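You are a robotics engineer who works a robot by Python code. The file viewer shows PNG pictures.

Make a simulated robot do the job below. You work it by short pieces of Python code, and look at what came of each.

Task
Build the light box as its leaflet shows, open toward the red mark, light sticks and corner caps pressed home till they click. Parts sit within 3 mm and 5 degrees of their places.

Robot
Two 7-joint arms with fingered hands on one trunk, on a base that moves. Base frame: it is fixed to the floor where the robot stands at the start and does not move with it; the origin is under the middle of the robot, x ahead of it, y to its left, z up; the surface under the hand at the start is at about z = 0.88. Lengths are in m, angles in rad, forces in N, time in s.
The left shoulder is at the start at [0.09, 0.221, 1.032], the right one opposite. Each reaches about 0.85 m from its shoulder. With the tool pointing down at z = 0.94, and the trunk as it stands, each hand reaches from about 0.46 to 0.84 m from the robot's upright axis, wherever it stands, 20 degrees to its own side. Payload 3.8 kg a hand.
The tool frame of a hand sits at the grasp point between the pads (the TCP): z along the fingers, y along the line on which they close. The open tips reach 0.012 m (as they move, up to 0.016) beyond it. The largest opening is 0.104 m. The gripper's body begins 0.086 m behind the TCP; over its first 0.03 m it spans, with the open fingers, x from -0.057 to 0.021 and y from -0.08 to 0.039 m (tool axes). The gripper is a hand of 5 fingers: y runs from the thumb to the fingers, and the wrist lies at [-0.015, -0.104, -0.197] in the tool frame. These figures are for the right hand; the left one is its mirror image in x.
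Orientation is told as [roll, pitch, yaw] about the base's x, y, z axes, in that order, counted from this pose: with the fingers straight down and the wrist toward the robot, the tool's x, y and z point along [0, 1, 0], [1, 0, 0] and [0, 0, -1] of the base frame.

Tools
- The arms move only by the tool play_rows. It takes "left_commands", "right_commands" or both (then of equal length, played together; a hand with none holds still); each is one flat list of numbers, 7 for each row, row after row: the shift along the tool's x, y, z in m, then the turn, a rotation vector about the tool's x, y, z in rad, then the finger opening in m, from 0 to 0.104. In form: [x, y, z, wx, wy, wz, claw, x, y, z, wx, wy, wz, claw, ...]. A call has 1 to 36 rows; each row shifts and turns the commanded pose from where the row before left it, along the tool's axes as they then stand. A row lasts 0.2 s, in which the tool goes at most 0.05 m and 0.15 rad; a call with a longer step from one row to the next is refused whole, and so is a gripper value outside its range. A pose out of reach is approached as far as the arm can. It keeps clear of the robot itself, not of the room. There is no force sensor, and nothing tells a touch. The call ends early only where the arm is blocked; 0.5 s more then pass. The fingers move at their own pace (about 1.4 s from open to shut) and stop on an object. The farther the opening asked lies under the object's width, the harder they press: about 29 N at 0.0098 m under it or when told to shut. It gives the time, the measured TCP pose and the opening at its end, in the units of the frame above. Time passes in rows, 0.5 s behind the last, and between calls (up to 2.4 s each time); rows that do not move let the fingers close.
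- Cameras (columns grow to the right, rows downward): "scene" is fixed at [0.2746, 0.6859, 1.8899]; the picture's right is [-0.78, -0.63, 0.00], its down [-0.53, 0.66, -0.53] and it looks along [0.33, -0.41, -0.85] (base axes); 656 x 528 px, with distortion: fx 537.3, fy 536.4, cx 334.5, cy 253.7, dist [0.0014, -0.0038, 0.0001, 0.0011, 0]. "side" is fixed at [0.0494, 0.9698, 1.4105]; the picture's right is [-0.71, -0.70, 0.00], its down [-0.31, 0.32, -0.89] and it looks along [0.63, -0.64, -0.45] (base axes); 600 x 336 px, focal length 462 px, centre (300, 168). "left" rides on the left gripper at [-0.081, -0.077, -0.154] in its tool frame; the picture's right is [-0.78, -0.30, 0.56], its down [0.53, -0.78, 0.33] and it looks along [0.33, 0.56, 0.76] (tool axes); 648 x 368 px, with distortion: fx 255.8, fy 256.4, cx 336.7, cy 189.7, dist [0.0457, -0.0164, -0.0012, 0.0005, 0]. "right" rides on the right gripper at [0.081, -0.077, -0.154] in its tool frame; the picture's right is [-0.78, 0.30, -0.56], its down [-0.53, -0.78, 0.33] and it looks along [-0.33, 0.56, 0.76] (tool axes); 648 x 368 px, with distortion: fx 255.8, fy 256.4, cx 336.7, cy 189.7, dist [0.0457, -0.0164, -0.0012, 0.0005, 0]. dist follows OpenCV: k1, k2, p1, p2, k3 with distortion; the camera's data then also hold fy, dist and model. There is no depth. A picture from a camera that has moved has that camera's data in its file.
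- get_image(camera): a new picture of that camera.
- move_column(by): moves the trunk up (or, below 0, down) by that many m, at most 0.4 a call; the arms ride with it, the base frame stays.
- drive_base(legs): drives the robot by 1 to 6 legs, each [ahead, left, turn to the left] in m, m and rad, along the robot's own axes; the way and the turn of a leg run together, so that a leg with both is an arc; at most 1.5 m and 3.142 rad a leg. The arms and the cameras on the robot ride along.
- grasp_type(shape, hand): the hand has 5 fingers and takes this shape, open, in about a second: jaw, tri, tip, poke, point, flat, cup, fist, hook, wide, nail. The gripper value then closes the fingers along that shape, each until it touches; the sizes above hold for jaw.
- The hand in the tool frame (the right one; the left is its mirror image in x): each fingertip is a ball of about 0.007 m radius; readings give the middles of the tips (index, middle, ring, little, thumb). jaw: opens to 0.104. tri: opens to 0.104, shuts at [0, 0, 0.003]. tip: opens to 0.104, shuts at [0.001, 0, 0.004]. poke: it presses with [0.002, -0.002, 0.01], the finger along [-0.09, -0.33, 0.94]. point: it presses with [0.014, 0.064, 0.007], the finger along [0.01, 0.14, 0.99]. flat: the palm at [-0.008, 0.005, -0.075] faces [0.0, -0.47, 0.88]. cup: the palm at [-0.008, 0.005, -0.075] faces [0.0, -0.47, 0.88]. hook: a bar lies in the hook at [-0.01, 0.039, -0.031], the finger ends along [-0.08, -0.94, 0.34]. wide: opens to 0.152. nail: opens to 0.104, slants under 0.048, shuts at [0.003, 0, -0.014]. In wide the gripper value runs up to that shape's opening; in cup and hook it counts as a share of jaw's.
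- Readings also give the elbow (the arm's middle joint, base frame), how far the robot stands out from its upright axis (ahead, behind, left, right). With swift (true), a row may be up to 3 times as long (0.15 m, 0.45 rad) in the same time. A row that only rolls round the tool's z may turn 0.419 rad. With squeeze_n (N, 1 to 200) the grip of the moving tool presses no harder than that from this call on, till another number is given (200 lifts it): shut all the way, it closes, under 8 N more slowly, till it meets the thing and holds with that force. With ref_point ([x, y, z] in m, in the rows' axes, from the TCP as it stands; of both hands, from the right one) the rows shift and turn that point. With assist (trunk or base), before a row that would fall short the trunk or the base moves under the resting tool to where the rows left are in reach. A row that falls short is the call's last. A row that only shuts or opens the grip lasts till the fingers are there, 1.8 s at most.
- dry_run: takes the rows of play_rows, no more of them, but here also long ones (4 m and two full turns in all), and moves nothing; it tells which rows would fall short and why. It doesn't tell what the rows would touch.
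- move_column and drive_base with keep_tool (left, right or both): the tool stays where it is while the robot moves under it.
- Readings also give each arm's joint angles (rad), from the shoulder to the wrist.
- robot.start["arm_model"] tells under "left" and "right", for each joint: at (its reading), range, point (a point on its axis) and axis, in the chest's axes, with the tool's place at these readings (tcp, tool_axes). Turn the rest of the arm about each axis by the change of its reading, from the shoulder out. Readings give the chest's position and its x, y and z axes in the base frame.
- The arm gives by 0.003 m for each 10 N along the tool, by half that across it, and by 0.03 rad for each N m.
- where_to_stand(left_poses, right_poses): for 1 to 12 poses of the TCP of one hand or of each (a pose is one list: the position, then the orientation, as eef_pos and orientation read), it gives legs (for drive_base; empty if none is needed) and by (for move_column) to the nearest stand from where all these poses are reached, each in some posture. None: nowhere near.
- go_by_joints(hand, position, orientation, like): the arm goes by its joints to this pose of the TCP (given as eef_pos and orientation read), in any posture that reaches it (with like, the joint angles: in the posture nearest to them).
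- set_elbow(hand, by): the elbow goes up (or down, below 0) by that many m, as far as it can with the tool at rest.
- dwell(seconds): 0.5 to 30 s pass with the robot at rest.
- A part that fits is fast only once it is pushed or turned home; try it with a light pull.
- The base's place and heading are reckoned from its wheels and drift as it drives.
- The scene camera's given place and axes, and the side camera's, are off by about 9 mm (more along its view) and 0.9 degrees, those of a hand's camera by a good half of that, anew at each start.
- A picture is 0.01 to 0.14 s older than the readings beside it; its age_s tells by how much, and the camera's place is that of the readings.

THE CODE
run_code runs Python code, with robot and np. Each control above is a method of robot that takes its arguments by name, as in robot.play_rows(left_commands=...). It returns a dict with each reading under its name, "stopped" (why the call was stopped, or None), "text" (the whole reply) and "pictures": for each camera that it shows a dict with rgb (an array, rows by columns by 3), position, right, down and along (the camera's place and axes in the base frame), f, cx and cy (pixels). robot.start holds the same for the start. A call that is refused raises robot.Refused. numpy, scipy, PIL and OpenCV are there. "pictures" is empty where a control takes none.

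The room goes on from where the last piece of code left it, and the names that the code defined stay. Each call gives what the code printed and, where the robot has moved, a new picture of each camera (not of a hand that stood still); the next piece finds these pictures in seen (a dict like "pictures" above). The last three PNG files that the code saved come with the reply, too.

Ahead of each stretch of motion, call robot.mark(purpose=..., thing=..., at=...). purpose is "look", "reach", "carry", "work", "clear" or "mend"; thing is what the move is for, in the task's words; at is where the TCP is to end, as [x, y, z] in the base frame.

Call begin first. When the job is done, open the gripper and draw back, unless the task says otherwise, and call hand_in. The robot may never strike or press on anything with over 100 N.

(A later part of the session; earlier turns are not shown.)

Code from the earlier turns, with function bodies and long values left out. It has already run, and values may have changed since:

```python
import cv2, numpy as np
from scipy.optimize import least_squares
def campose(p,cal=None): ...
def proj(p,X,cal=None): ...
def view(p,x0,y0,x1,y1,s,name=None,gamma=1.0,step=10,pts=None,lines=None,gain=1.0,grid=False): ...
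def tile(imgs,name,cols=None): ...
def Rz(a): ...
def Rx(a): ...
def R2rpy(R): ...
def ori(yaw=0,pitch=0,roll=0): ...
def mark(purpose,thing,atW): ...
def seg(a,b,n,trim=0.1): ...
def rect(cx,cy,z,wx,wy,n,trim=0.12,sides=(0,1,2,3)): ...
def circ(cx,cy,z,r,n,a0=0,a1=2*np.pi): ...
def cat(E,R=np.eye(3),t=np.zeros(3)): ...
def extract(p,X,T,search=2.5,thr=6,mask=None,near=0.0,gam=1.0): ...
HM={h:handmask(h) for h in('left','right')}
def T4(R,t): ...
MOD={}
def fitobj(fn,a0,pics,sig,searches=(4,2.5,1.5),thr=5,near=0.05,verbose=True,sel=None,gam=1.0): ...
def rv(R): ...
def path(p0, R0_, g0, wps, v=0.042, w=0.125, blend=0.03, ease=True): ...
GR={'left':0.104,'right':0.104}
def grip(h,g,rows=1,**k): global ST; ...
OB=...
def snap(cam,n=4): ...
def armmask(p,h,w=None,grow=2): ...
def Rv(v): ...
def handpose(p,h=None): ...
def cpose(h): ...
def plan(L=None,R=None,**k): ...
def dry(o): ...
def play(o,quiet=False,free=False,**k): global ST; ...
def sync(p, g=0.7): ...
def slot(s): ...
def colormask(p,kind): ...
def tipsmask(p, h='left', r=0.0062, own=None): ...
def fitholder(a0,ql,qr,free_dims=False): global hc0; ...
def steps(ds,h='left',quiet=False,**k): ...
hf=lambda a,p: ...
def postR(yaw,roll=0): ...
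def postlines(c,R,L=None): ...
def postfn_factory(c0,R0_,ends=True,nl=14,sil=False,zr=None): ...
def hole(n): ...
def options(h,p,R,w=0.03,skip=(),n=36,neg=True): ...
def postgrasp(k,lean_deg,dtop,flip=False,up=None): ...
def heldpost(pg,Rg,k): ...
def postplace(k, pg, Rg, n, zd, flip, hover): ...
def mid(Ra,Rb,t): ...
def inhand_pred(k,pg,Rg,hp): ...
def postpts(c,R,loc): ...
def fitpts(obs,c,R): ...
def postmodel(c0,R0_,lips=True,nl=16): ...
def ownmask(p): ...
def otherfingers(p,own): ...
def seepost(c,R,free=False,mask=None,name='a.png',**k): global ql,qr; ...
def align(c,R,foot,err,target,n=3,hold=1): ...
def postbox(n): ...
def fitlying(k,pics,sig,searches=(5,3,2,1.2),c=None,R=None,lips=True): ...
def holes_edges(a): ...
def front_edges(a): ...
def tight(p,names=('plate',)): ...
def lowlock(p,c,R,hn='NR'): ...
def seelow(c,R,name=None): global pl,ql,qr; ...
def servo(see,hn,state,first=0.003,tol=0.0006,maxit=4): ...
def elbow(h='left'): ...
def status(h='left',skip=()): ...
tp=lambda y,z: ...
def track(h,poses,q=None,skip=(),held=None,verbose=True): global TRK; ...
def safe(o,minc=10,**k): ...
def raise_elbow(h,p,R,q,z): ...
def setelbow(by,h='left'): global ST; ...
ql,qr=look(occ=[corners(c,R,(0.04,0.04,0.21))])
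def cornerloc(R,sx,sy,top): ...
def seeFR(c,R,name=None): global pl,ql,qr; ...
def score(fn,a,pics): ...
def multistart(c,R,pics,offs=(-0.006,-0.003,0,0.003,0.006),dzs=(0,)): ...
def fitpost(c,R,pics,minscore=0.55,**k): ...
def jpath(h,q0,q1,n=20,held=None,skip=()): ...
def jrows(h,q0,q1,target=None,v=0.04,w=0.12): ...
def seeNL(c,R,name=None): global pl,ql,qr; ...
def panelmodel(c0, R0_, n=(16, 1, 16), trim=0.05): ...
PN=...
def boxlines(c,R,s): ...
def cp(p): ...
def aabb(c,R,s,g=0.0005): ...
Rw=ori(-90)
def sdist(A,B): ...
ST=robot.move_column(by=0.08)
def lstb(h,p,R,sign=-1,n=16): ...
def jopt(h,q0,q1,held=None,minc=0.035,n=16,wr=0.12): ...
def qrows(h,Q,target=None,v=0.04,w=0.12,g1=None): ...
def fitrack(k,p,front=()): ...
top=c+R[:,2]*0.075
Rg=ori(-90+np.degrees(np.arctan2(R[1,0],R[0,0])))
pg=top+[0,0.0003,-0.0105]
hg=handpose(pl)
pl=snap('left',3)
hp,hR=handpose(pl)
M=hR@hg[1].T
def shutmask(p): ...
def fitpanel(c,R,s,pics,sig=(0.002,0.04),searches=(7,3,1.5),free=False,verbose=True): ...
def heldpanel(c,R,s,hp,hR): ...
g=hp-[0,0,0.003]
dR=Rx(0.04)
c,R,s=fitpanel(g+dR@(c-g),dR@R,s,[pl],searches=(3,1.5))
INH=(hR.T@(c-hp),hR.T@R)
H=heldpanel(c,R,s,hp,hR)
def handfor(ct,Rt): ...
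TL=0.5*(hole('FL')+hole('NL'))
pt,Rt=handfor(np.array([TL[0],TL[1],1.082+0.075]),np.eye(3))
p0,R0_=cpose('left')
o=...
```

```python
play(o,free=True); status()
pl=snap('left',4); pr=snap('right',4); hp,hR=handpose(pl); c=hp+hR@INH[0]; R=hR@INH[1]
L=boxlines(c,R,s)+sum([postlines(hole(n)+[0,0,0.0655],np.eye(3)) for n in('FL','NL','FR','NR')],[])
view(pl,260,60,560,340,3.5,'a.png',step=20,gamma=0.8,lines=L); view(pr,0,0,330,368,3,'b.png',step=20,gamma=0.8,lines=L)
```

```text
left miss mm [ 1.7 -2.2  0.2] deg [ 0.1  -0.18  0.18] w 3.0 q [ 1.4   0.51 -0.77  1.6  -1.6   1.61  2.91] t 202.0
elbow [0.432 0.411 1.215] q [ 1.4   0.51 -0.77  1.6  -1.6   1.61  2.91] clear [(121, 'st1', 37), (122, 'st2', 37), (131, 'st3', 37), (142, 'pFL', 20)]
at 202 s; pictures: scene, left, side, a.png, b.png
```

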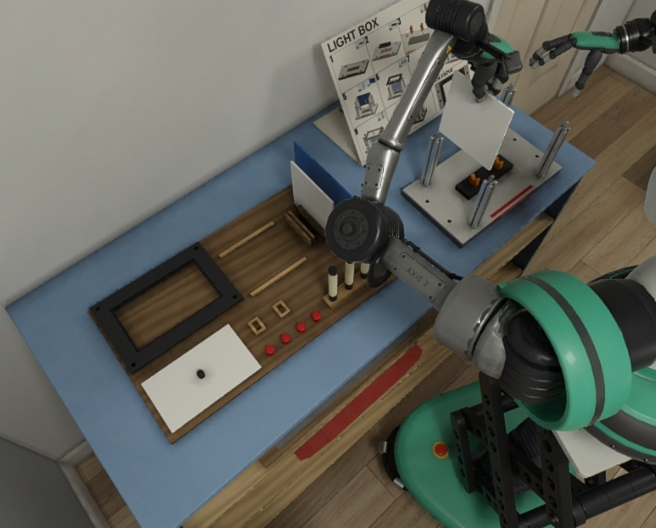

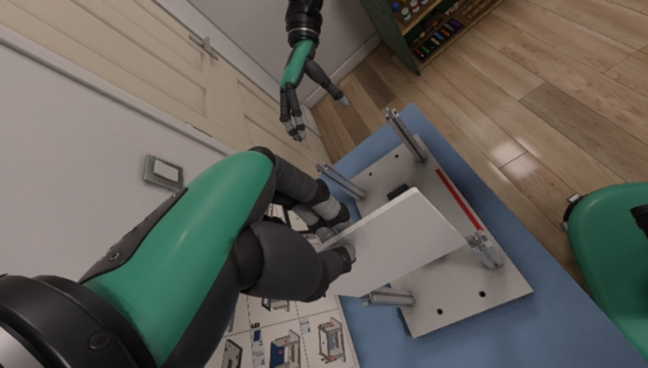

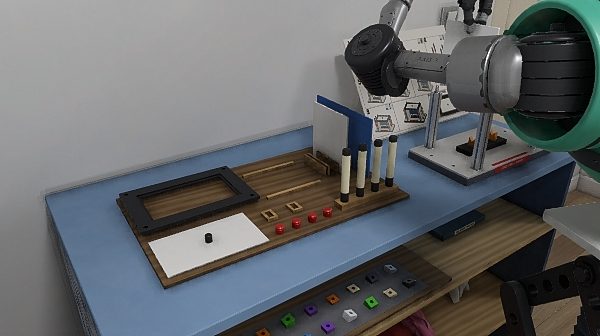

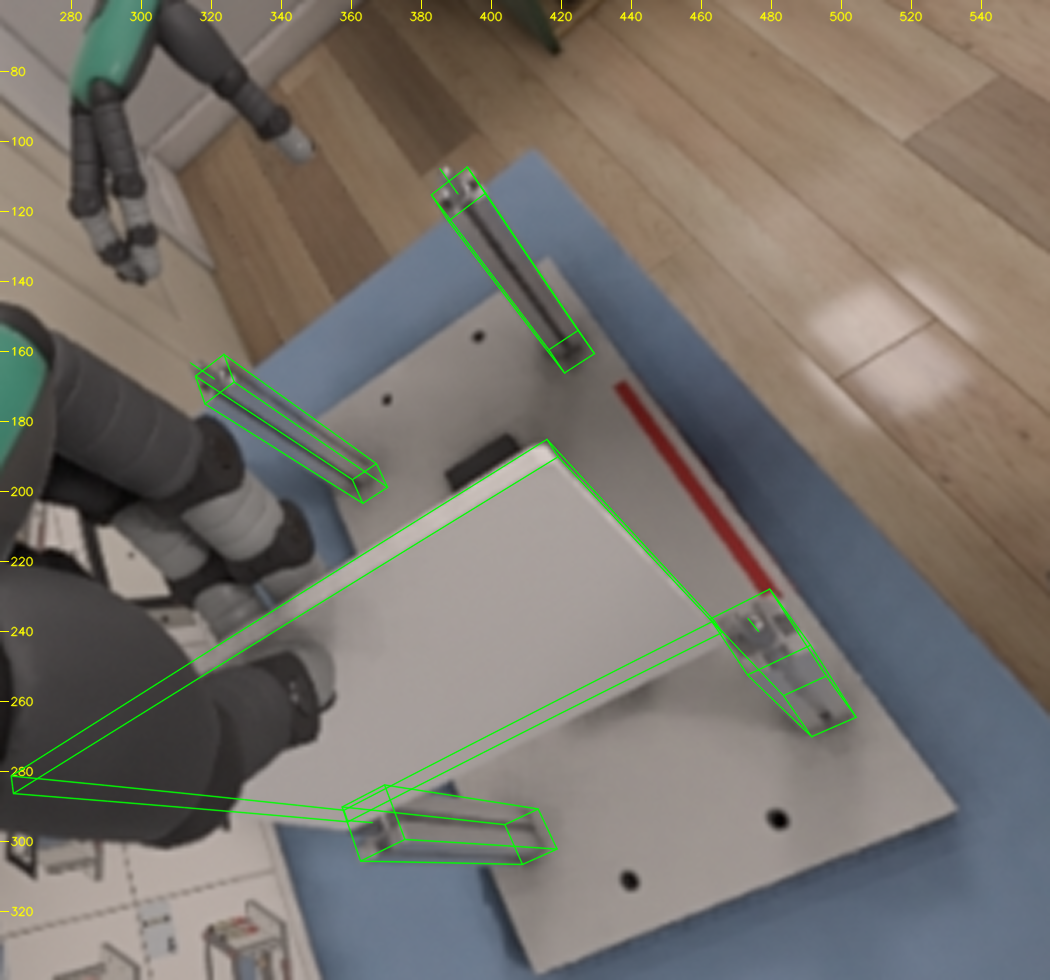

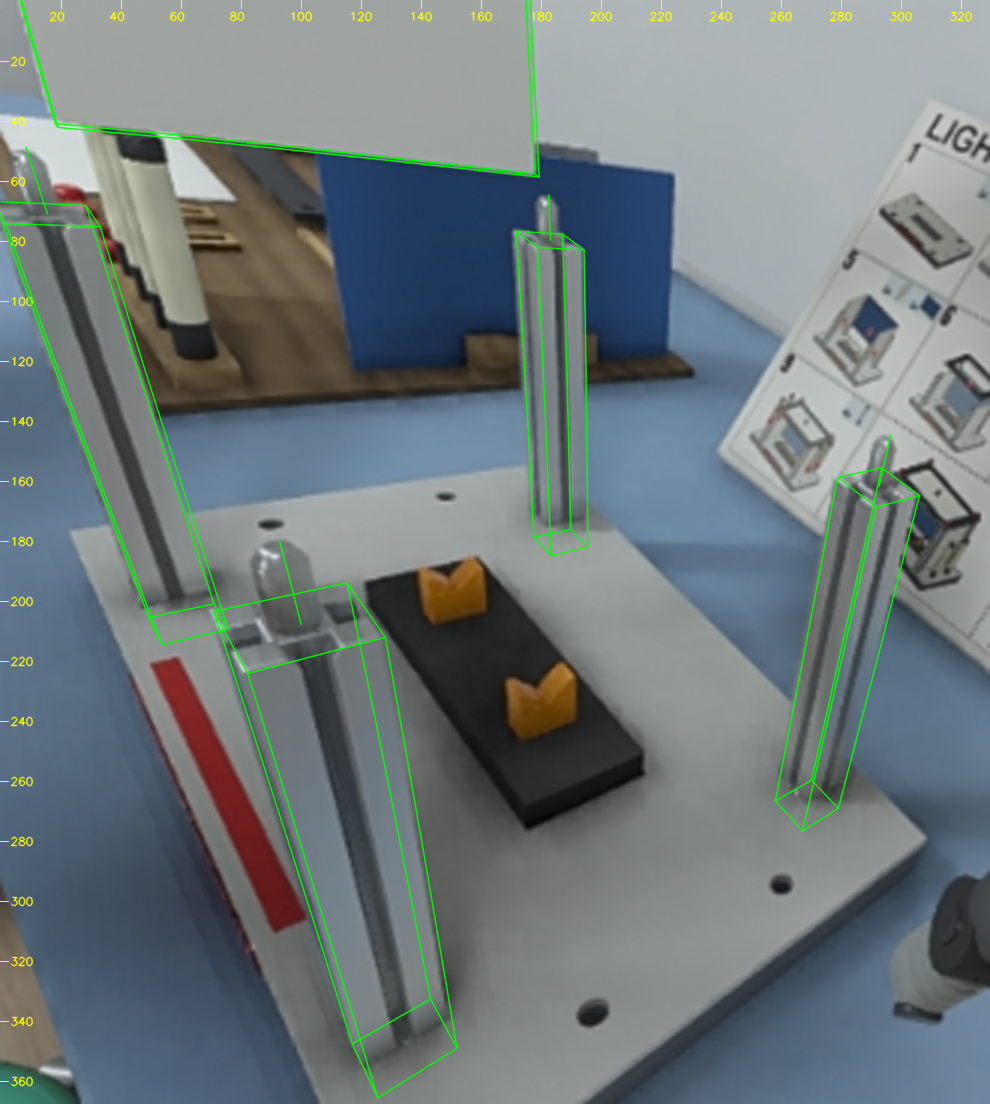

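```python
POST={n:[hole(n)+[0,0,0.0655],np.eye(3)] for n in('FL','NL','FR','NR')}
PLACED={}   # name -> (c,R,size) boxes that are part of the build
def occluded(X,cam,boxes,eps=0.0008):
    # which points are hidden from cam by oriented boxes
    hid=np.zeros(len(X),bool)
    for c,R,s in boxes:
        o=(cam-c)@R; d=(X-c)@R-o; h=np.array(s)/2
        with np.errstate(divide='ignore',invalid='ignore'):
            t1=(-h-o)/d; t2=(h-o)/d
        tn=np.minimum(t1,t2).max(1); tf=np.maximum(t1,t2).min(1); Ld=np.linalg.norm(d,axis=1)
        hid|=(tn<tf)&(tf>0)&(tn<1-eps/Ld)
    return hid
def buildboxes(skip=(),g=0.003):
    B={'p'+n:(c+[0,0,0.0095],R,np.array([0.02+g,0.02+g,0.150])) for n,(c,R) in POST.items()}
    B.update({'pin'+n:(c+[0,0,0.094],R,np.array([0.008+g,0.008+g,0.02])) for n,(c,R) in POST.items()})
    B['bar']=(np.array([0.514,-0.048,0.912]),np.eye(3),np.array([0.044+g,0.15+g,0.014+g]))
    for k,y in(('h1',-0.008),('h2',-0.088)): B[k]=(np.array([0.514,y,0.931]),np.eye(3),np.array([0.024+g,0.016+g,0.026+g]))
    for k,(c,R,s) in PLACED.items(): B[k]=(c,R,np.array(s)+g)
    return [v for k,v in B.items() if k not in skip]
def buildedges(p,extra=()):
    cam=campose(p)[1]; a=MOD['plate'][1]; x,y,yaw,z,Lp,Wd,hx,hy,s_,rx,ry,rr,kx,ky=a
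    E=rect(0,0,0,Wd,Lp,24,0.03)
    for i in(-1,1):
        for j in(-1,1):
            if ('st',i,j) not in PLACED: E+=circ(i*rx,j*ry,0,rr,8)
    X,T=cat(E,Rz(yaw),np.array([x,y,z])); k=~occluded(X,cam,buildboxes()+list(extra)); Xs=[X[k]];Ts=[T[k]]
    for n,(c,R) in POST.items():
        v=(cam-c)@R; E=[]; w=0.01; vis={(ax,s):s*v[ax]>0.012 for ax in(0,1) for s in(-1,1)}
        for sx in(-1,1):
            for sy in(-1,1):
                if vis[0,sx]!=vis[1,sy]: E.append(seg((sx*w,sy*w,-0.062),(sx*w,sy*w,0.083),14,0.02))
        for (ax,s),ok in vis.items():
            if ok and abs(v[ax])/np.hypot(v[0],v[1])>0.6:
                for t in(-1,1):
                    q0=np.zeros(3);q0[ax]=s*w;q0[1-ax]=t*0.0024;q0[2]=-0.062;q1=q0.copy();q1[2]=0.078; E.append(seg(q0,q1,10,0.02))
            if not ok and v[2]>0.09:
                for t in(-1,1):
                    q0=np.zeros(3);q0[ax]=s*w;q0[2]=0.0845;q1=q0.copy();q0[1-ax]=t*0.0055;q1[1-ax]=t*w; E.append(seg(q0,q1,2,0.3))
        if not E: continue
        X,T=cat(E,R,c); k=~occluded(X,cam,buildboxes(('p'+n,'pin'+n))+list(extra)); Xs.append(X[k]);Ts.append(T[k])
    for fn in MORE_EDGES:
        X,T=fn(p,extra); Xs.append(X); Ts.append(T)
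    return np.concatenate(Xs),np.concatenate(Ts)
MORE_EDGES=[]
def lock2(p,mask=None,extra=(),searches=(3,1.5,1.0),sg=(0.0012,0.003),d0=None,verbose=True,edges=None):
    q=dict(p); F0=p['fix']; c=campose(p)[1]; d=np.zeros(6) if d0 is None else d0.copy()
    def app(d): Rn=Rv(d[3:]); q['fix']=T4(Rn,c-Rn@c+d[:3])@F0
    X,T=(edges or buildedges)(p,extra); q['mask']=mask
    for s in searches:
        app(d); I,U,N,G=extract(q,X,T,s,4,near=0.1)
        def f(d):
            app(d); return np.concatenate([np.sum((proj(q,X[I])-U)*N,1)/0.3/max(1,np.sqrt(len(I)/60)),d/np.array([sg[0]]*3+[sg[1]]*3)])
        d=least_squares(f,d,loss='soft_l1',x_scale=1e-3).x
    app(d); e=np.sum((proj(q,X[I])-U)*N,1); q['d']=d; q['lk']=X[I]
    if verbose: print(p['cam'],'lock n',len(I),'/',len(X),'med %.2f'%np.median(np.abs(e)),'d',np.round(d*1000,1))
    return q
def fitedges(fn,a0,pics,sig,searches=(3,1.5,1.0),thr=3,near=0.1,verbose=True):
    # fn(a,p) -> X,T ; visibility through p['occ'] boxes
    a=np.array(a0,float); a0=a.copy(); sig=np.array(sig,float)
    for s in searches:
        ob=[]
        for p in pics:
            X,T=fn(a,p); k=np.where(~occluded(X,campose(p)[1],p.get('occ',[])))[0]; I,U,N,G=extract(p,X[k],T[k],s,thr,near=near); ob.append((p,k[I],U,N))
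        def f(x):
            return np.concatenate([np.sum((proj(p,fn(a0+x*sig,p)[0][I])-U)*N,1)/0.3/max(1,np.sqrt(len(I)/40)) for p,I,U,N in ob if len(I)])
        x=(a-a0)/sig
        for it in range(4):
            r=f(x); J=np.stack([(f(x+1e-3*np.eye(len(x))[j])-r)/1e-3 for j in range(len(x))],1); w=1/(1+(r/max(1,s/1.5))**2)
            Hs=J.T@(J*w[:,None])+np.eye(len(x)); x=x-np.linalg.solve(Hs,J.T@(w*r)+x)
        a=a0+x*sig
    es=[np.sum((proj(p,fn(a,p)[0][I])-U)*N,1) if len(I) else np.zeros(1) for p,I,U,N in ob]
    global FE; FE=dict(ob=ob,sd=np.sqrt(np.diag(np.linalg.inv(Hs)))*sig,es=es,score=sum(np.exp(-(e/0.4)**2).sum() for e in es))
    if verbose: print('fit',np.round(a*1000,1),'sd',np.round(FE['sd']*1000,1),'n',[len(o[1]) for o in ob],'med',[round(float(np.median(np.abs(e))),2) for e in es])
    return a
def seepanel(c,R,s,searches=(3,1.5,1.0),free=False,sig=(0.003,0.03),name=None,target=None):
    global ql,qr,pl,pr
    pl=snap('left',3); pr=snap('right',3); ex=[(c,R,np.array(s)+[0.008,0.012,0.008])]
    ql=lock2(pl,shutmask(pl)|armmask(pl,'right'),ex); qr=lock2(pr,HM['right']|armmask(pr,'left'),ex)
    for q in(ql,qr): q['occ']=buildboxes(g=0.002)
    fn=panelmodel(c,R,n=(26,1,22),trim=0.04)
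    a=fitedges(fn,[*c,0,0,0,*s],[ql,qr],[sig[0]]*3+[sig[1]]*3+([0.002,0.0003,0.002] if free else [1e-6]*3),searches)
    c2,R2,s2=a[:3],Rv(a[3:6])@R,a[6:9]; hp,hR=handpose(ql)
    b=[c2+R2@np.array([sx*s2[0]/2,0,-s2[2]/2]) for sx in(-1,1)]
    print('bottom corners',np.round(b[0]*1000,1),np.round(b[1]*1000,1),'rot',np.round(np.degrees(rv(R2@(target if target is not None else np.eye(3)).T)),2),'in hand',np.round((c2-hp)@hR*1000,1),np.round(np.degrees(rv(hR.T@R2@INH[1].T)),1))
    if name:
        ims=[]
        for q,(p_,I,U,N) in zip((ql,qr),FE['ob']):
            X=fn(a,q)[0][I]; uv=proj(q,X); lo=uv.min(0)-25; hi=uv.max(0)+25; ims.append(view(q,*lo,*hi,min(6,850/(hi-lo).max()),gamma=0.8,pts=list(X)+list(q['lk']),step=20))
        tile(ims,name)
    return c2,R2,s2
g=hp-[0,0,0.003]; dR=Rx(0.025)
c,R,s=seepanel(g+dR@(c-g),dR@R,s,name='a.png',free=True); print(hole('NL'),hole('FL'))
```

```text
left lock n 271 / 315 med 0.09 d [ 0.3 -1.4  0.1  0.9 -0.1 -0.4]
right lock n 315 / 356 med 0.12 d [ 0.1 -0.8 -0.6  0.7 -2.9 -1. ]
fit [ 516.4   67.3 1157.8   -0.8    4.1   -2.4  138.7    3.9  149.5] sd [0.1 0.3 0.6 4.1 1.1 1.8 0.2 0.1 1.2] n [95, 43] med [0.14, 0.1]
bottom corners [ 447.    69.2 1083.2] [ 585.6   69.3 1083. ] rot [1.51 0.08 0.03] in hand [ 2.6 -4.  64.7] [ 1.3 -0.3  0.1]
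[0.4389 0.0671 0.9056] [0.5891 0.0671 0.9056]
at 202 s; pictures: a.png
```

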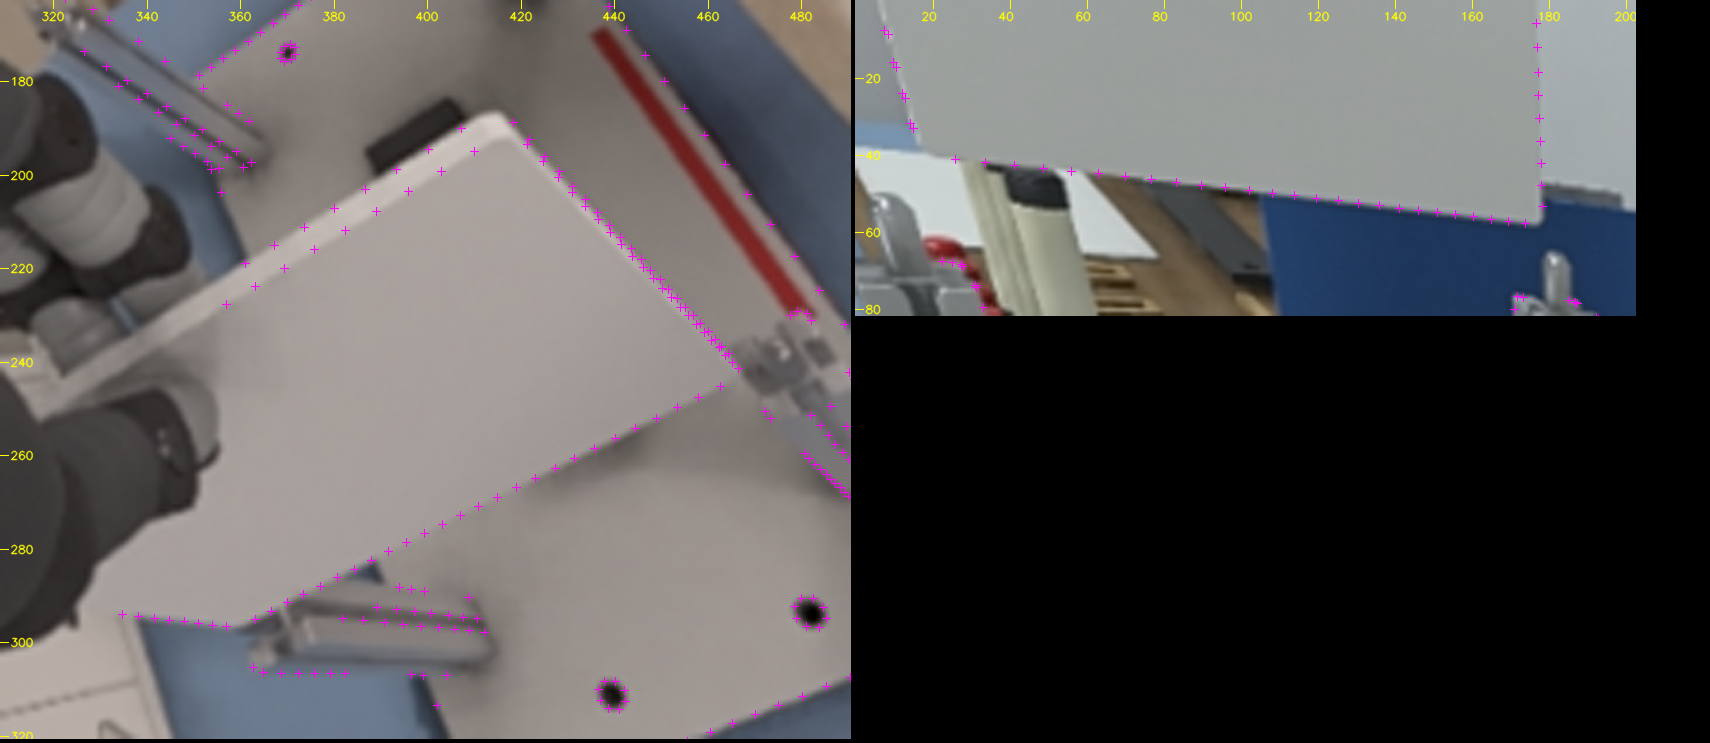

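```python
def alignpanel(c,R,s,T,Rt,zb,lead=0.004,h='left',rot=True):
    b=c-R[:,2]*s[2]/2; err=rv(Rt@R.T) if rot else np.zeros(3); tgt=np.array([T[0],T[1],zb]); p,Rh=cpose(h)
    pe=tgt+Rv(err)@(p-b); Re=Rv(err)@Rh; dz=b[2]-zb; ps=[]
    if dz>2*lead:
        ps.append((pe+[0,0,dz-lead],Re,GR[h])); n=int(np.ceil((dz-lead)/0.01))
        ps+=[(pe+[0,0,(dz-lead)*(1-t)],Re,GR[h]) for t in np.linspace(0,1,n+1)[1:]]
    else: ps=[(pe,Re,GR[h])]
    play({h:ps}); return tgt+Rv(err)@(c-b),Rv(err)@R
s=np.array([0.1385,0.004,0.1495])
c,R=alignpanel(c,R,s,TL,np.eye(3),1.061)
c,R,s=seepanel(c,R,s,name='a.png')
```

```text
left miss mm [-0.9 -0.9  0.1] deg [ 0.1  -0.04  0.12] w 2.6 q [ 1.33  0.55 -0.76  1.68 -1.61  1.55  2.91] t 203.1
left lock n 263 / 315 med 0.10 d [ 1.2 -0.   0.5 -0.1 -0.4  2.1]
right lock n 309 / 349 med 0.12 d [ 0.1 -0.8 -0.6  0.9 -2.9 -1. ]
fit [ 514.3   68.5 1135.8    9.1  -16.3   -1.5  138.5    4.   149.5] sd [0.1 0.1 0.1 1.1 1.  1.6 0.  0.  0. ] n [95, 52] med [0.12, 0.13]
bottom corners [ 446.2   69.3 1059.9] [ 584.7   69.1 1062.1] rot [ 0.52 -0.93 -0.08] in hand [ 3.5 -4.6 64.3] [1.8 0.5 0.3]
at 203 s; pictures: scene, left, side, a.png
```

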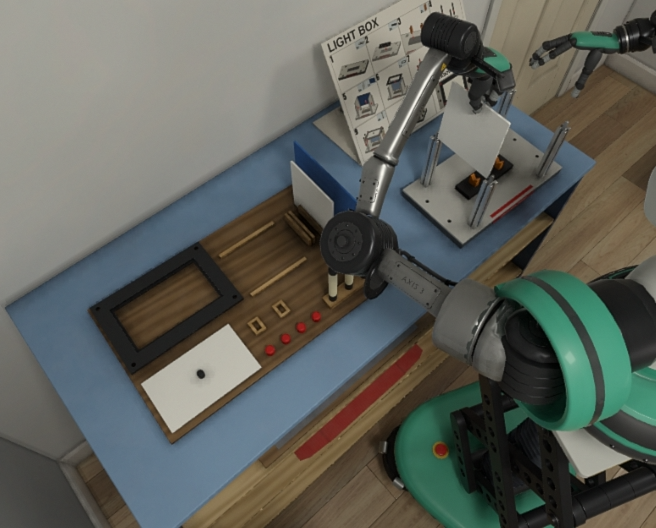

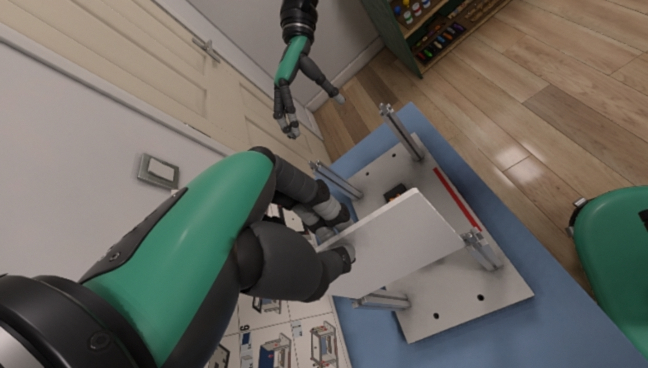

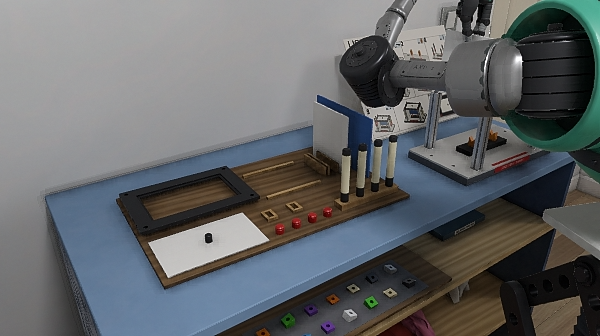

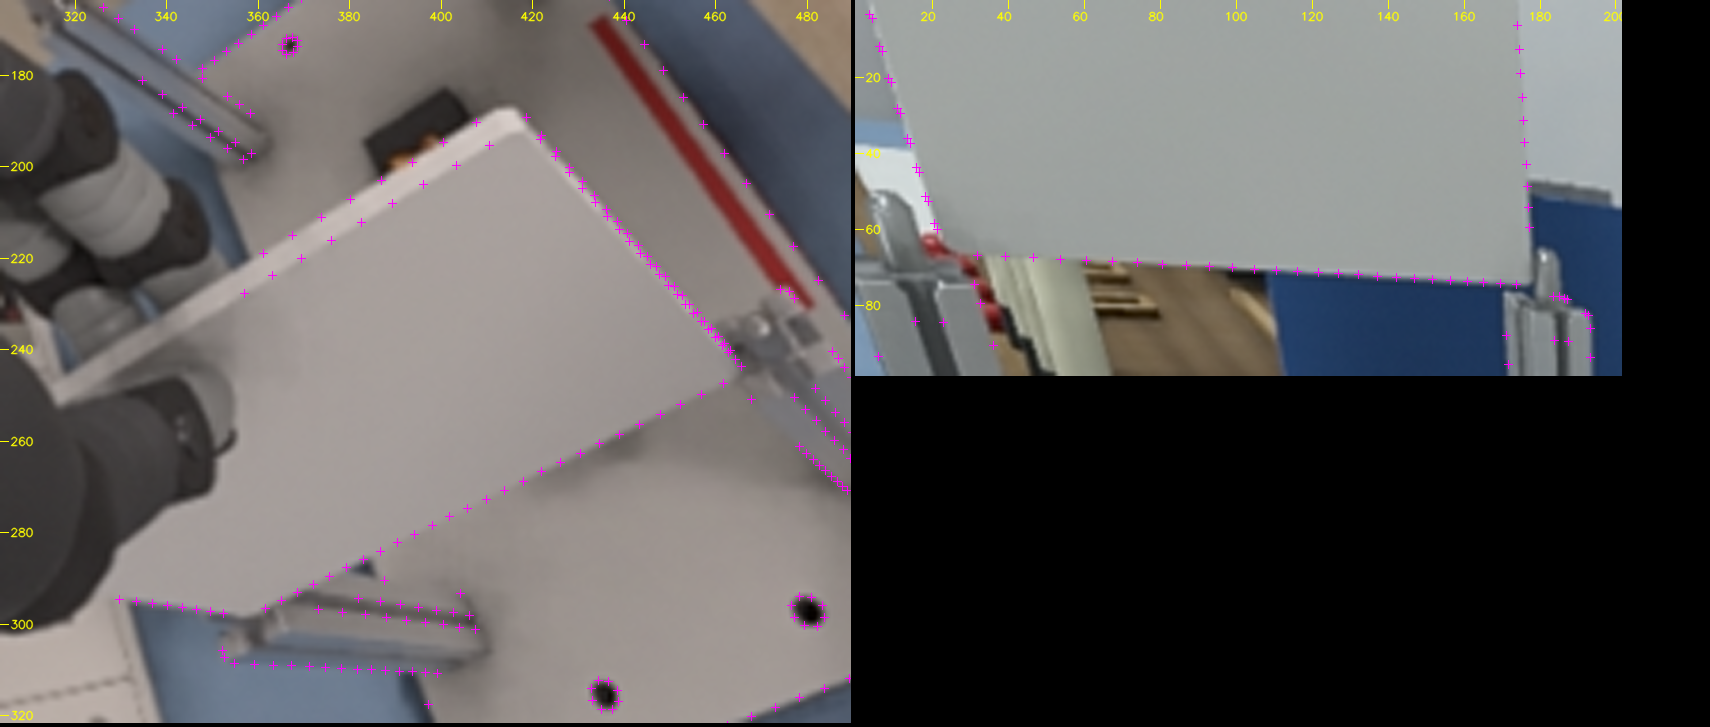

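```python
c,R=alignpanel(c,R,s,TL,np.eye(3),1.0585)
c,R,s=seepanel(c,R,s)
```

```text
left miss mm [ 1.7 -0.6 -0.4] deg [0.17 0.01 0.09] w 2.6 q [ 1.32  0.55 -0.76  1.67 -1.6   1.54  2.9 ] t 203.7
left lock n 262 / 315 med 0.11 d [-0.  -1.5  0.4 -0.5  0.1  0.9]
right lock n 309 / 348 med 0.11 d [ 0.  -0.7 -0.6  0.9 -2.9 -1. ]
fit [ 514.1   67.5 1132.8    3.8   -0.4   -0.1  138.5    4.   149.5] sd [0.1 0.1 0.1 1.1 1.  1.6 0.  0.  0. ] n [95, 54] med [0.13, 0.13]
bottom corners [ 444.8   67.8 1058. ] [ 583.3   67.8 1058.1] rot [ 0.22 -0.02 -0.  ] in hand [ 3.7 -4.8 64.5] [2.  0.7 0.2]
at 204 s; pictures: scene, side
```

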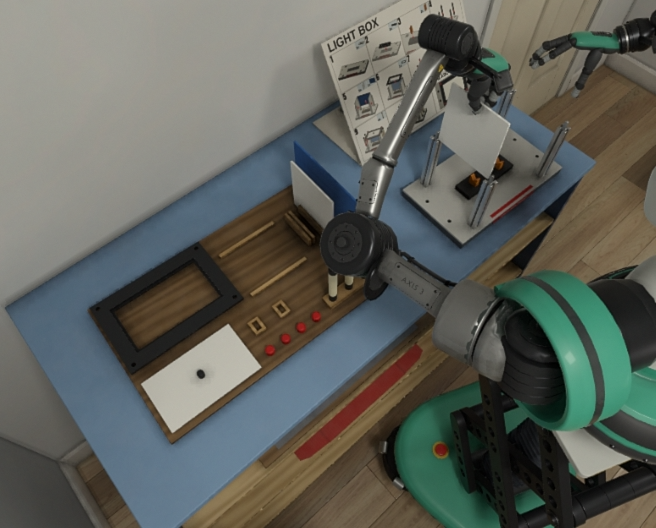

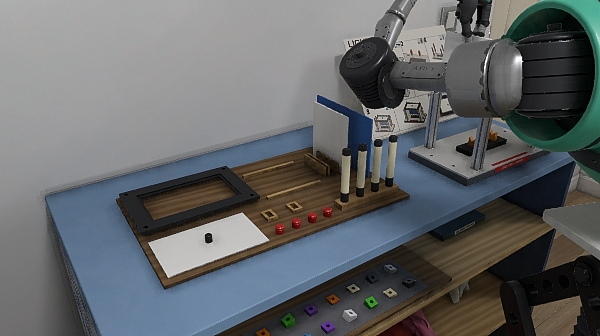

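```python
mark('carry','white side panel',(0.512,0.063,1.045))
steps([(0,-0.0006,-0.002),(0,0,-0.003),(0,0,-0.004),(0,0,-0.006),(0,0,-0.008)])
c,R,s=seepanel(c+[0,-0.0006,-0.023],R,s,name='a.png'); status()
```

```text
steps read [ -2.4  -1.4 -22.3] off [-0.7 -1.4  0.3] [0.17 0.01 0.09] w 0.0026
left lock n 248 / 311 med 0.09 d [-0.1 -1.7  0.1  2.1  0.2  0.9]
right lock n 307 / 346 med 0.11 d [ 0.1 -0.6 -0.4  0.4 -2.9 -0.9]
fit [ 513.8   66.4 1109.6    3.1    3.4   -4.   138.5    4.   149.5] sd [0.  0.1 0.1 1.1 1.2 1.6 0.  0.  0. ] n [85, 54] med [0.13, 0.14]
bottom corners [ 444.3   67.2 1035.1] [ 582.8   66.6 1034.7] rot [ 0.39  0.17 -0.23] in hand [ 3.5 -4.9 64.4] [2.2 0.5 0.4]
elbow [0.421 0.432 1.183] q [ 1.27  0.57 -0.78  1.69 -1.62  1.51  2.89] clear [(94, 'st1', 37), (99, 'pFL', 20), (100, 'st2', 37), (103, 'pNL', 10)]
at 205 s; pictures: scene, left, side, a.png
```

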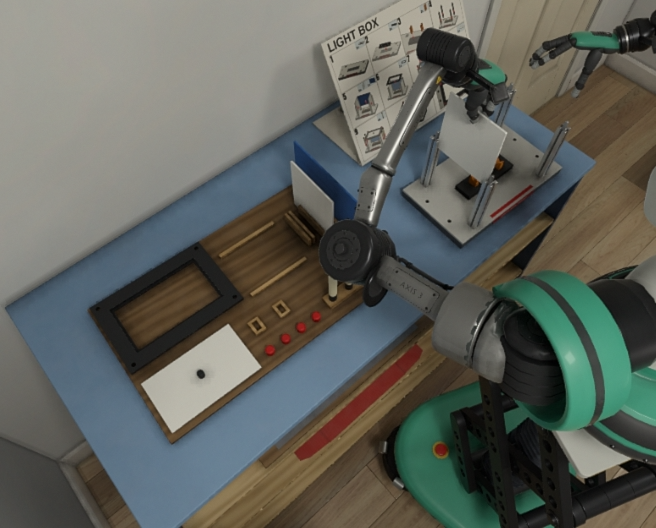

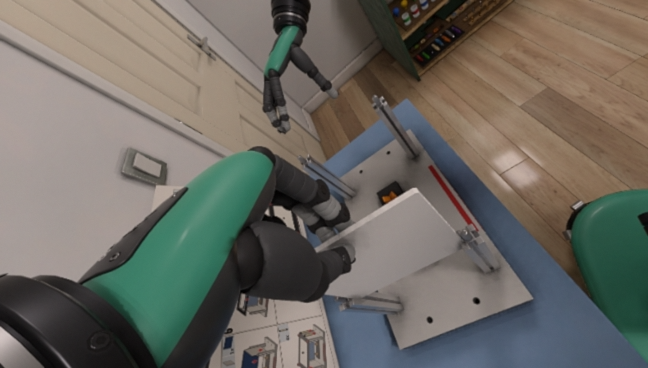

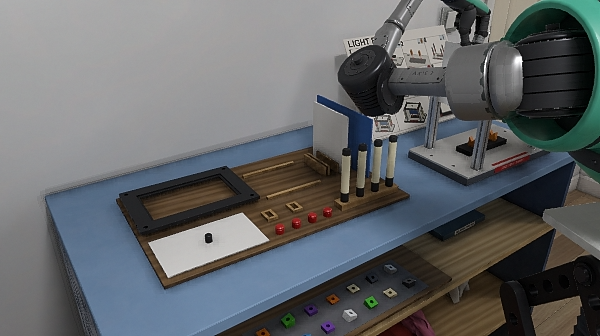

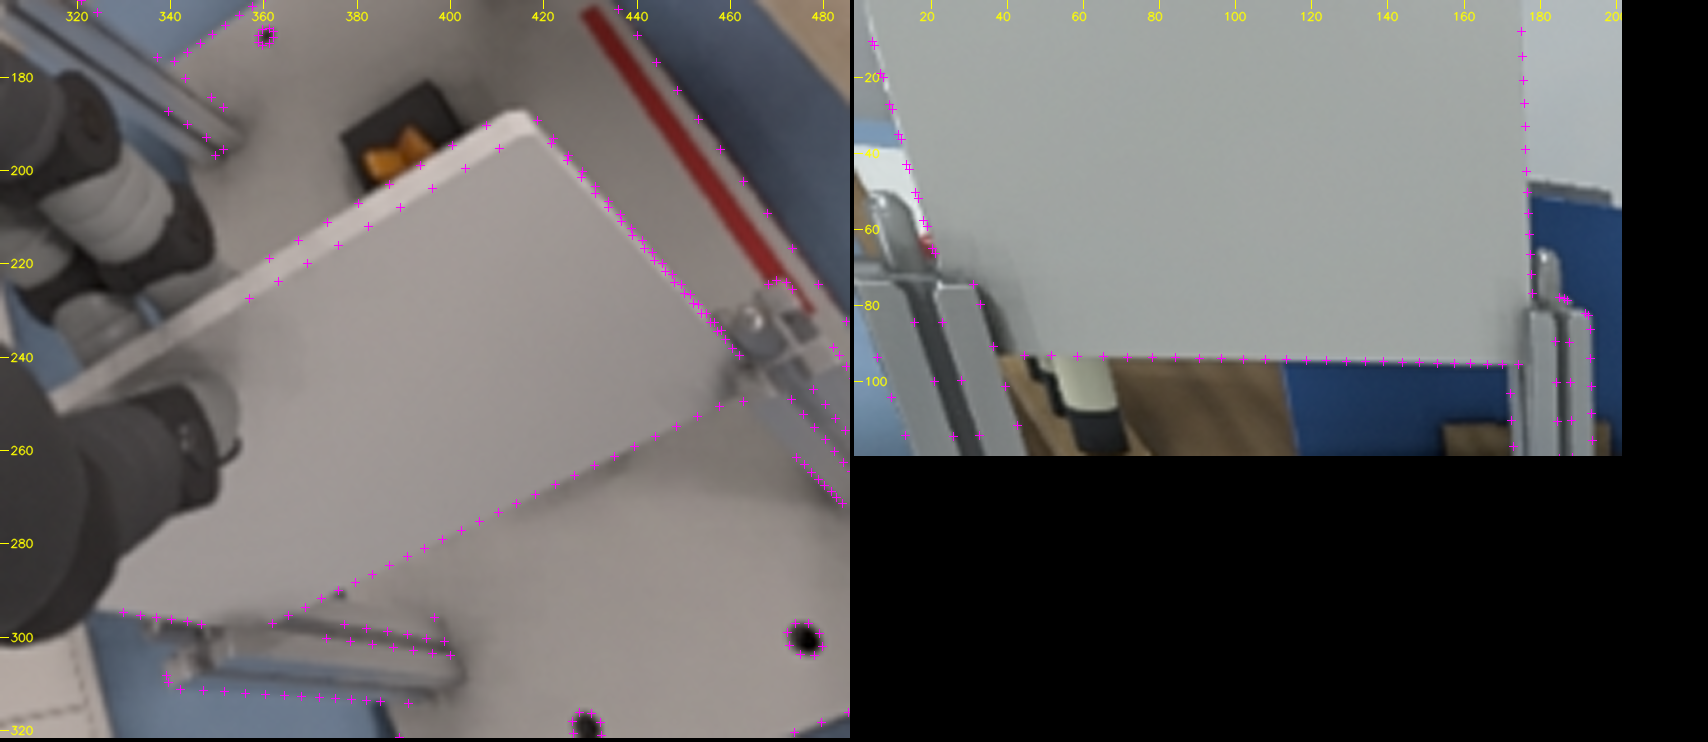

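```python
steps([(0,0.0006,-0.012),(0,0.0006,-0.02),(0,0.0003,-0.025),(0,0,-0.025),(0,0,-0.02),(0,0,-0.014),(0,0,-0.008)])
c,R,s=seepanel(c+[0,0.001,-0.124],np.eye(3),s,name='a.png'); status()
```

```text
steps read [   0.7    1.6 -124.3] off [-0.  -1.3  0. ] [0.17 0.01 0.09] w 0.0026
left lock n 250 / 302 med 0.09 d [ 0.2 -1.7 -0.2  0.7 -1.4  0.2]
right lock n 268 / 305 med 0.13 d [ 0.1 -0.6 -0.4  0.3 -2.8 -1. ]
fit [513.8  66.9 985.6   1.5  -6.1   2.2 138.5   4.  149.5] sd [3.  0.1 0.1 1.1 1.7 2.1 0.  0.  0. ] n [36, 49] med [0.11, 0.34]
bottom corners [445.   66.9 910.4] [583.5  67.2 911.2] rot [ 0.09 -0.35  0.13] in hand [ 4.1 -4.3 64.9] [1.8 1.  0.1]
elbow [0.395 0.459 1.126] q [ 1.03  0.64 -0.85  1.77 -1.73  1.3   2.79] clear [(20, 'pFL', 24), (44, 'pNL', 9), (63, 'st1', 37), (77, 'st2', 37)]
at 207 s; pictures: scene, left, side, a.png
```

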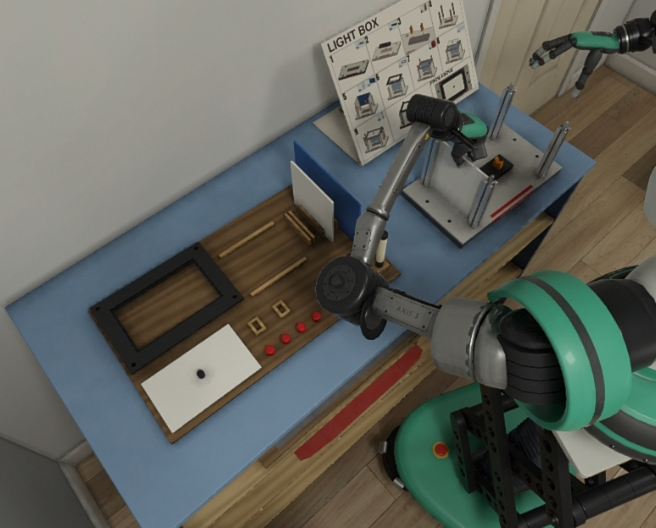

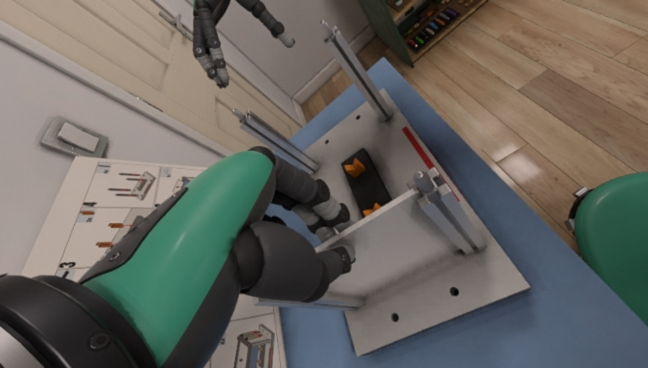

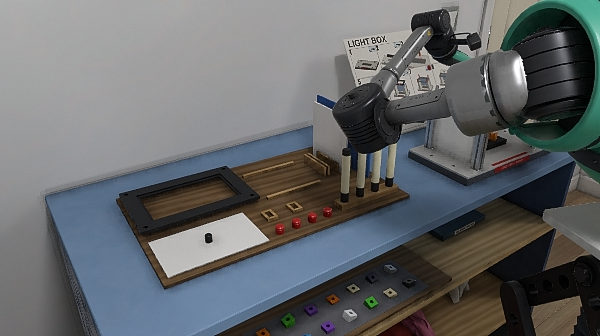

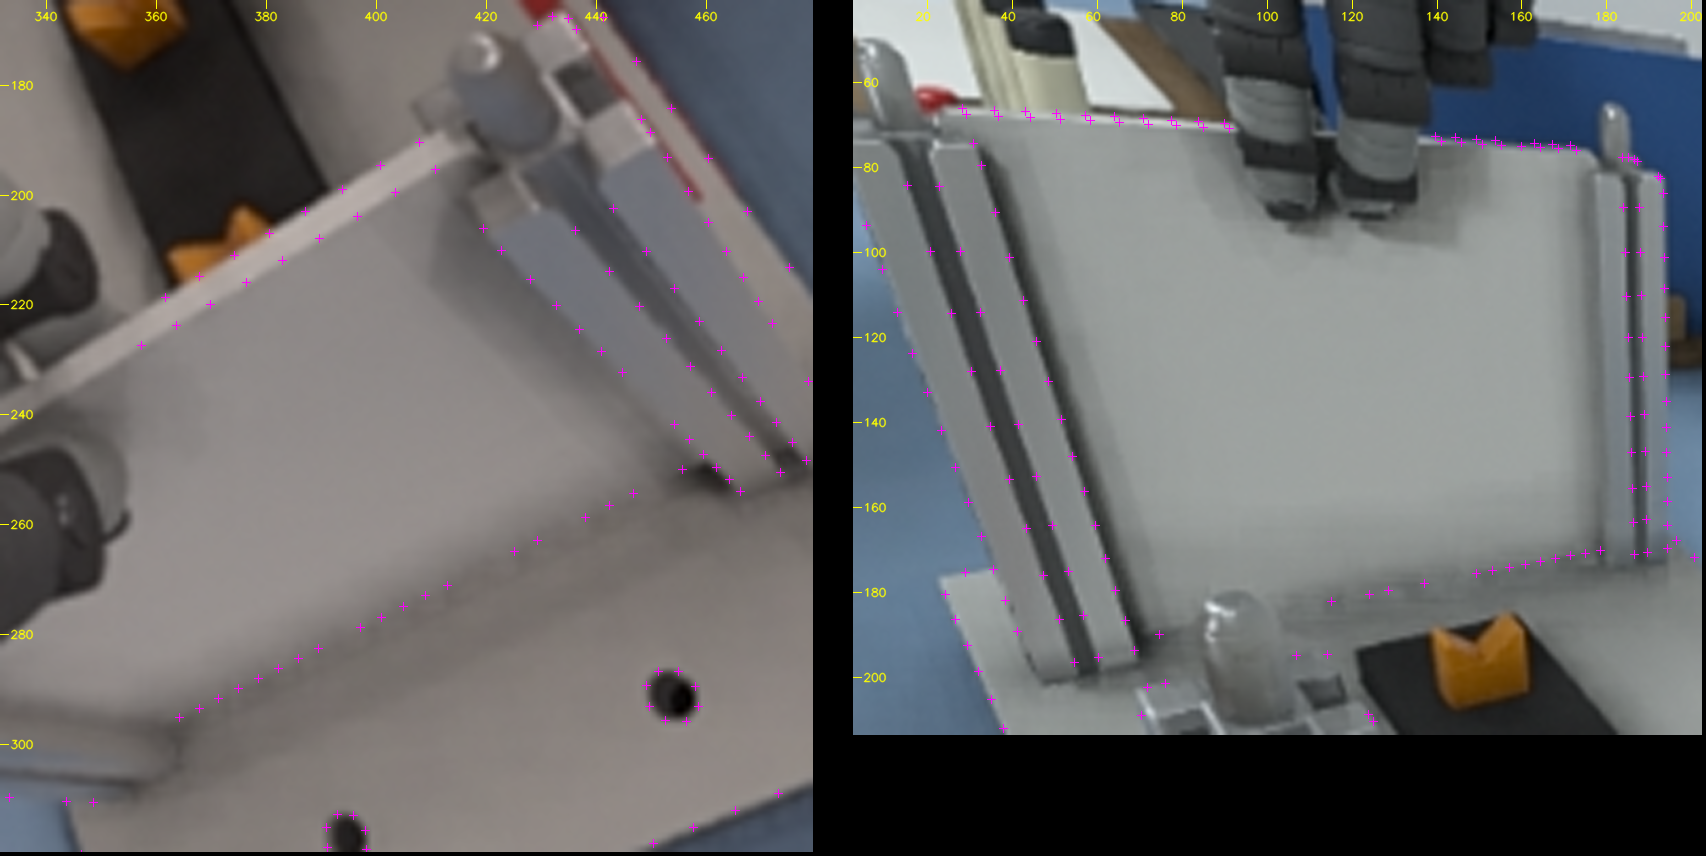

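```python
off=steps([(0,0,-0.003),(0,0,-0.0025)])
PLACED['wl']=(np.array([TL[0],TL[1],0.9056+0.07475]),np.eye(3),s.copy()); OB['wl']=aabb(*PLACED['wl'])
p0,R0_=cpose('left'); mark('clear','white side panel',p0+[0,0,0.06])
grip('left',0.016)
c,R,_=PN['w2']; top=c+R[:,2]*0.075; Rg=ori(-90+np.degrees(np.arctan2(R[1,0],R[0,0]))); pg=top+[0,0.0003,-0.0105]
o1=path(p0,R0_,0.016,[(p0+[0,0,0.035],R0_,0.016,0.025)],ease=False); play({'left':o1},quiet=True)
mark('reach','white side panel',pg)
o=plan(L=[(p0+[0.005,0.02,0.075],Rw),(pg+[-0.01,-0.03,0.07],Rg),(pg+[0,0,0.04],Rg,0.014,0.025)],blend=0.02)
if safe(o,minc=12): play(o,free=True)
pl=snap('left',3); sync(pl,0.8); PN['w2']=fitrack('w2',pl)
view(pl,250,120,560,340,4,'a.png',step=20,gamma=0.8,lines=boxlines(*PN['w2'])); pr=snap('right',3); view(pr,0,0,330,368,3,'b.png',step=20,gamma=0.8)
```

```text
steps read [ 0.8 -0.5 -5.2] off [ 0.8 -1.8  0.3] [0.17 0.01 0.09] w 0.0026
grip 0.0139 [[-0.0084, 0.0131, 0.0038], [0.0083, 0.0152, 0.0041], [0.0252, -0.0062, -0.0568], [0.0368, -0.0079, -0.0632], [-0.0003, -0.016, 0.0029]] None
left n 11 bad [] margin 0.17 end q [ 1.12  0.91 -0.66  1.16 -1.47  1.61  2.04] elbow [0.38 0.53 1.18] zmin 1.15 clear [(21, 'w2', 10, 10), (27, 'w2', 30, 9), (31, 'wl', 15, 0)]
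dry 11 rows: every row is in reach
left miss mm [ 0.1 -1.2 -1.7] deg [0.   0.11 0.  ] w 12.5 q [ 1.13  0.91 -0.68  1.16 -1.46  1.6   2.05] t 212.6
seen-cmd [-1.5 -0.9 -0.1] [-0.01  0.12 -0.04]
fit [673.2 332.1 963.1  -3.4  -0.    1.8 138.    4.  150. ] sd [0.2 0.4 1.4 3.9 0.1 4.  0.  0.  0. ] n [56] med 0.20
at 213 s; pictures: scene, left, side, a.png, b.png
```

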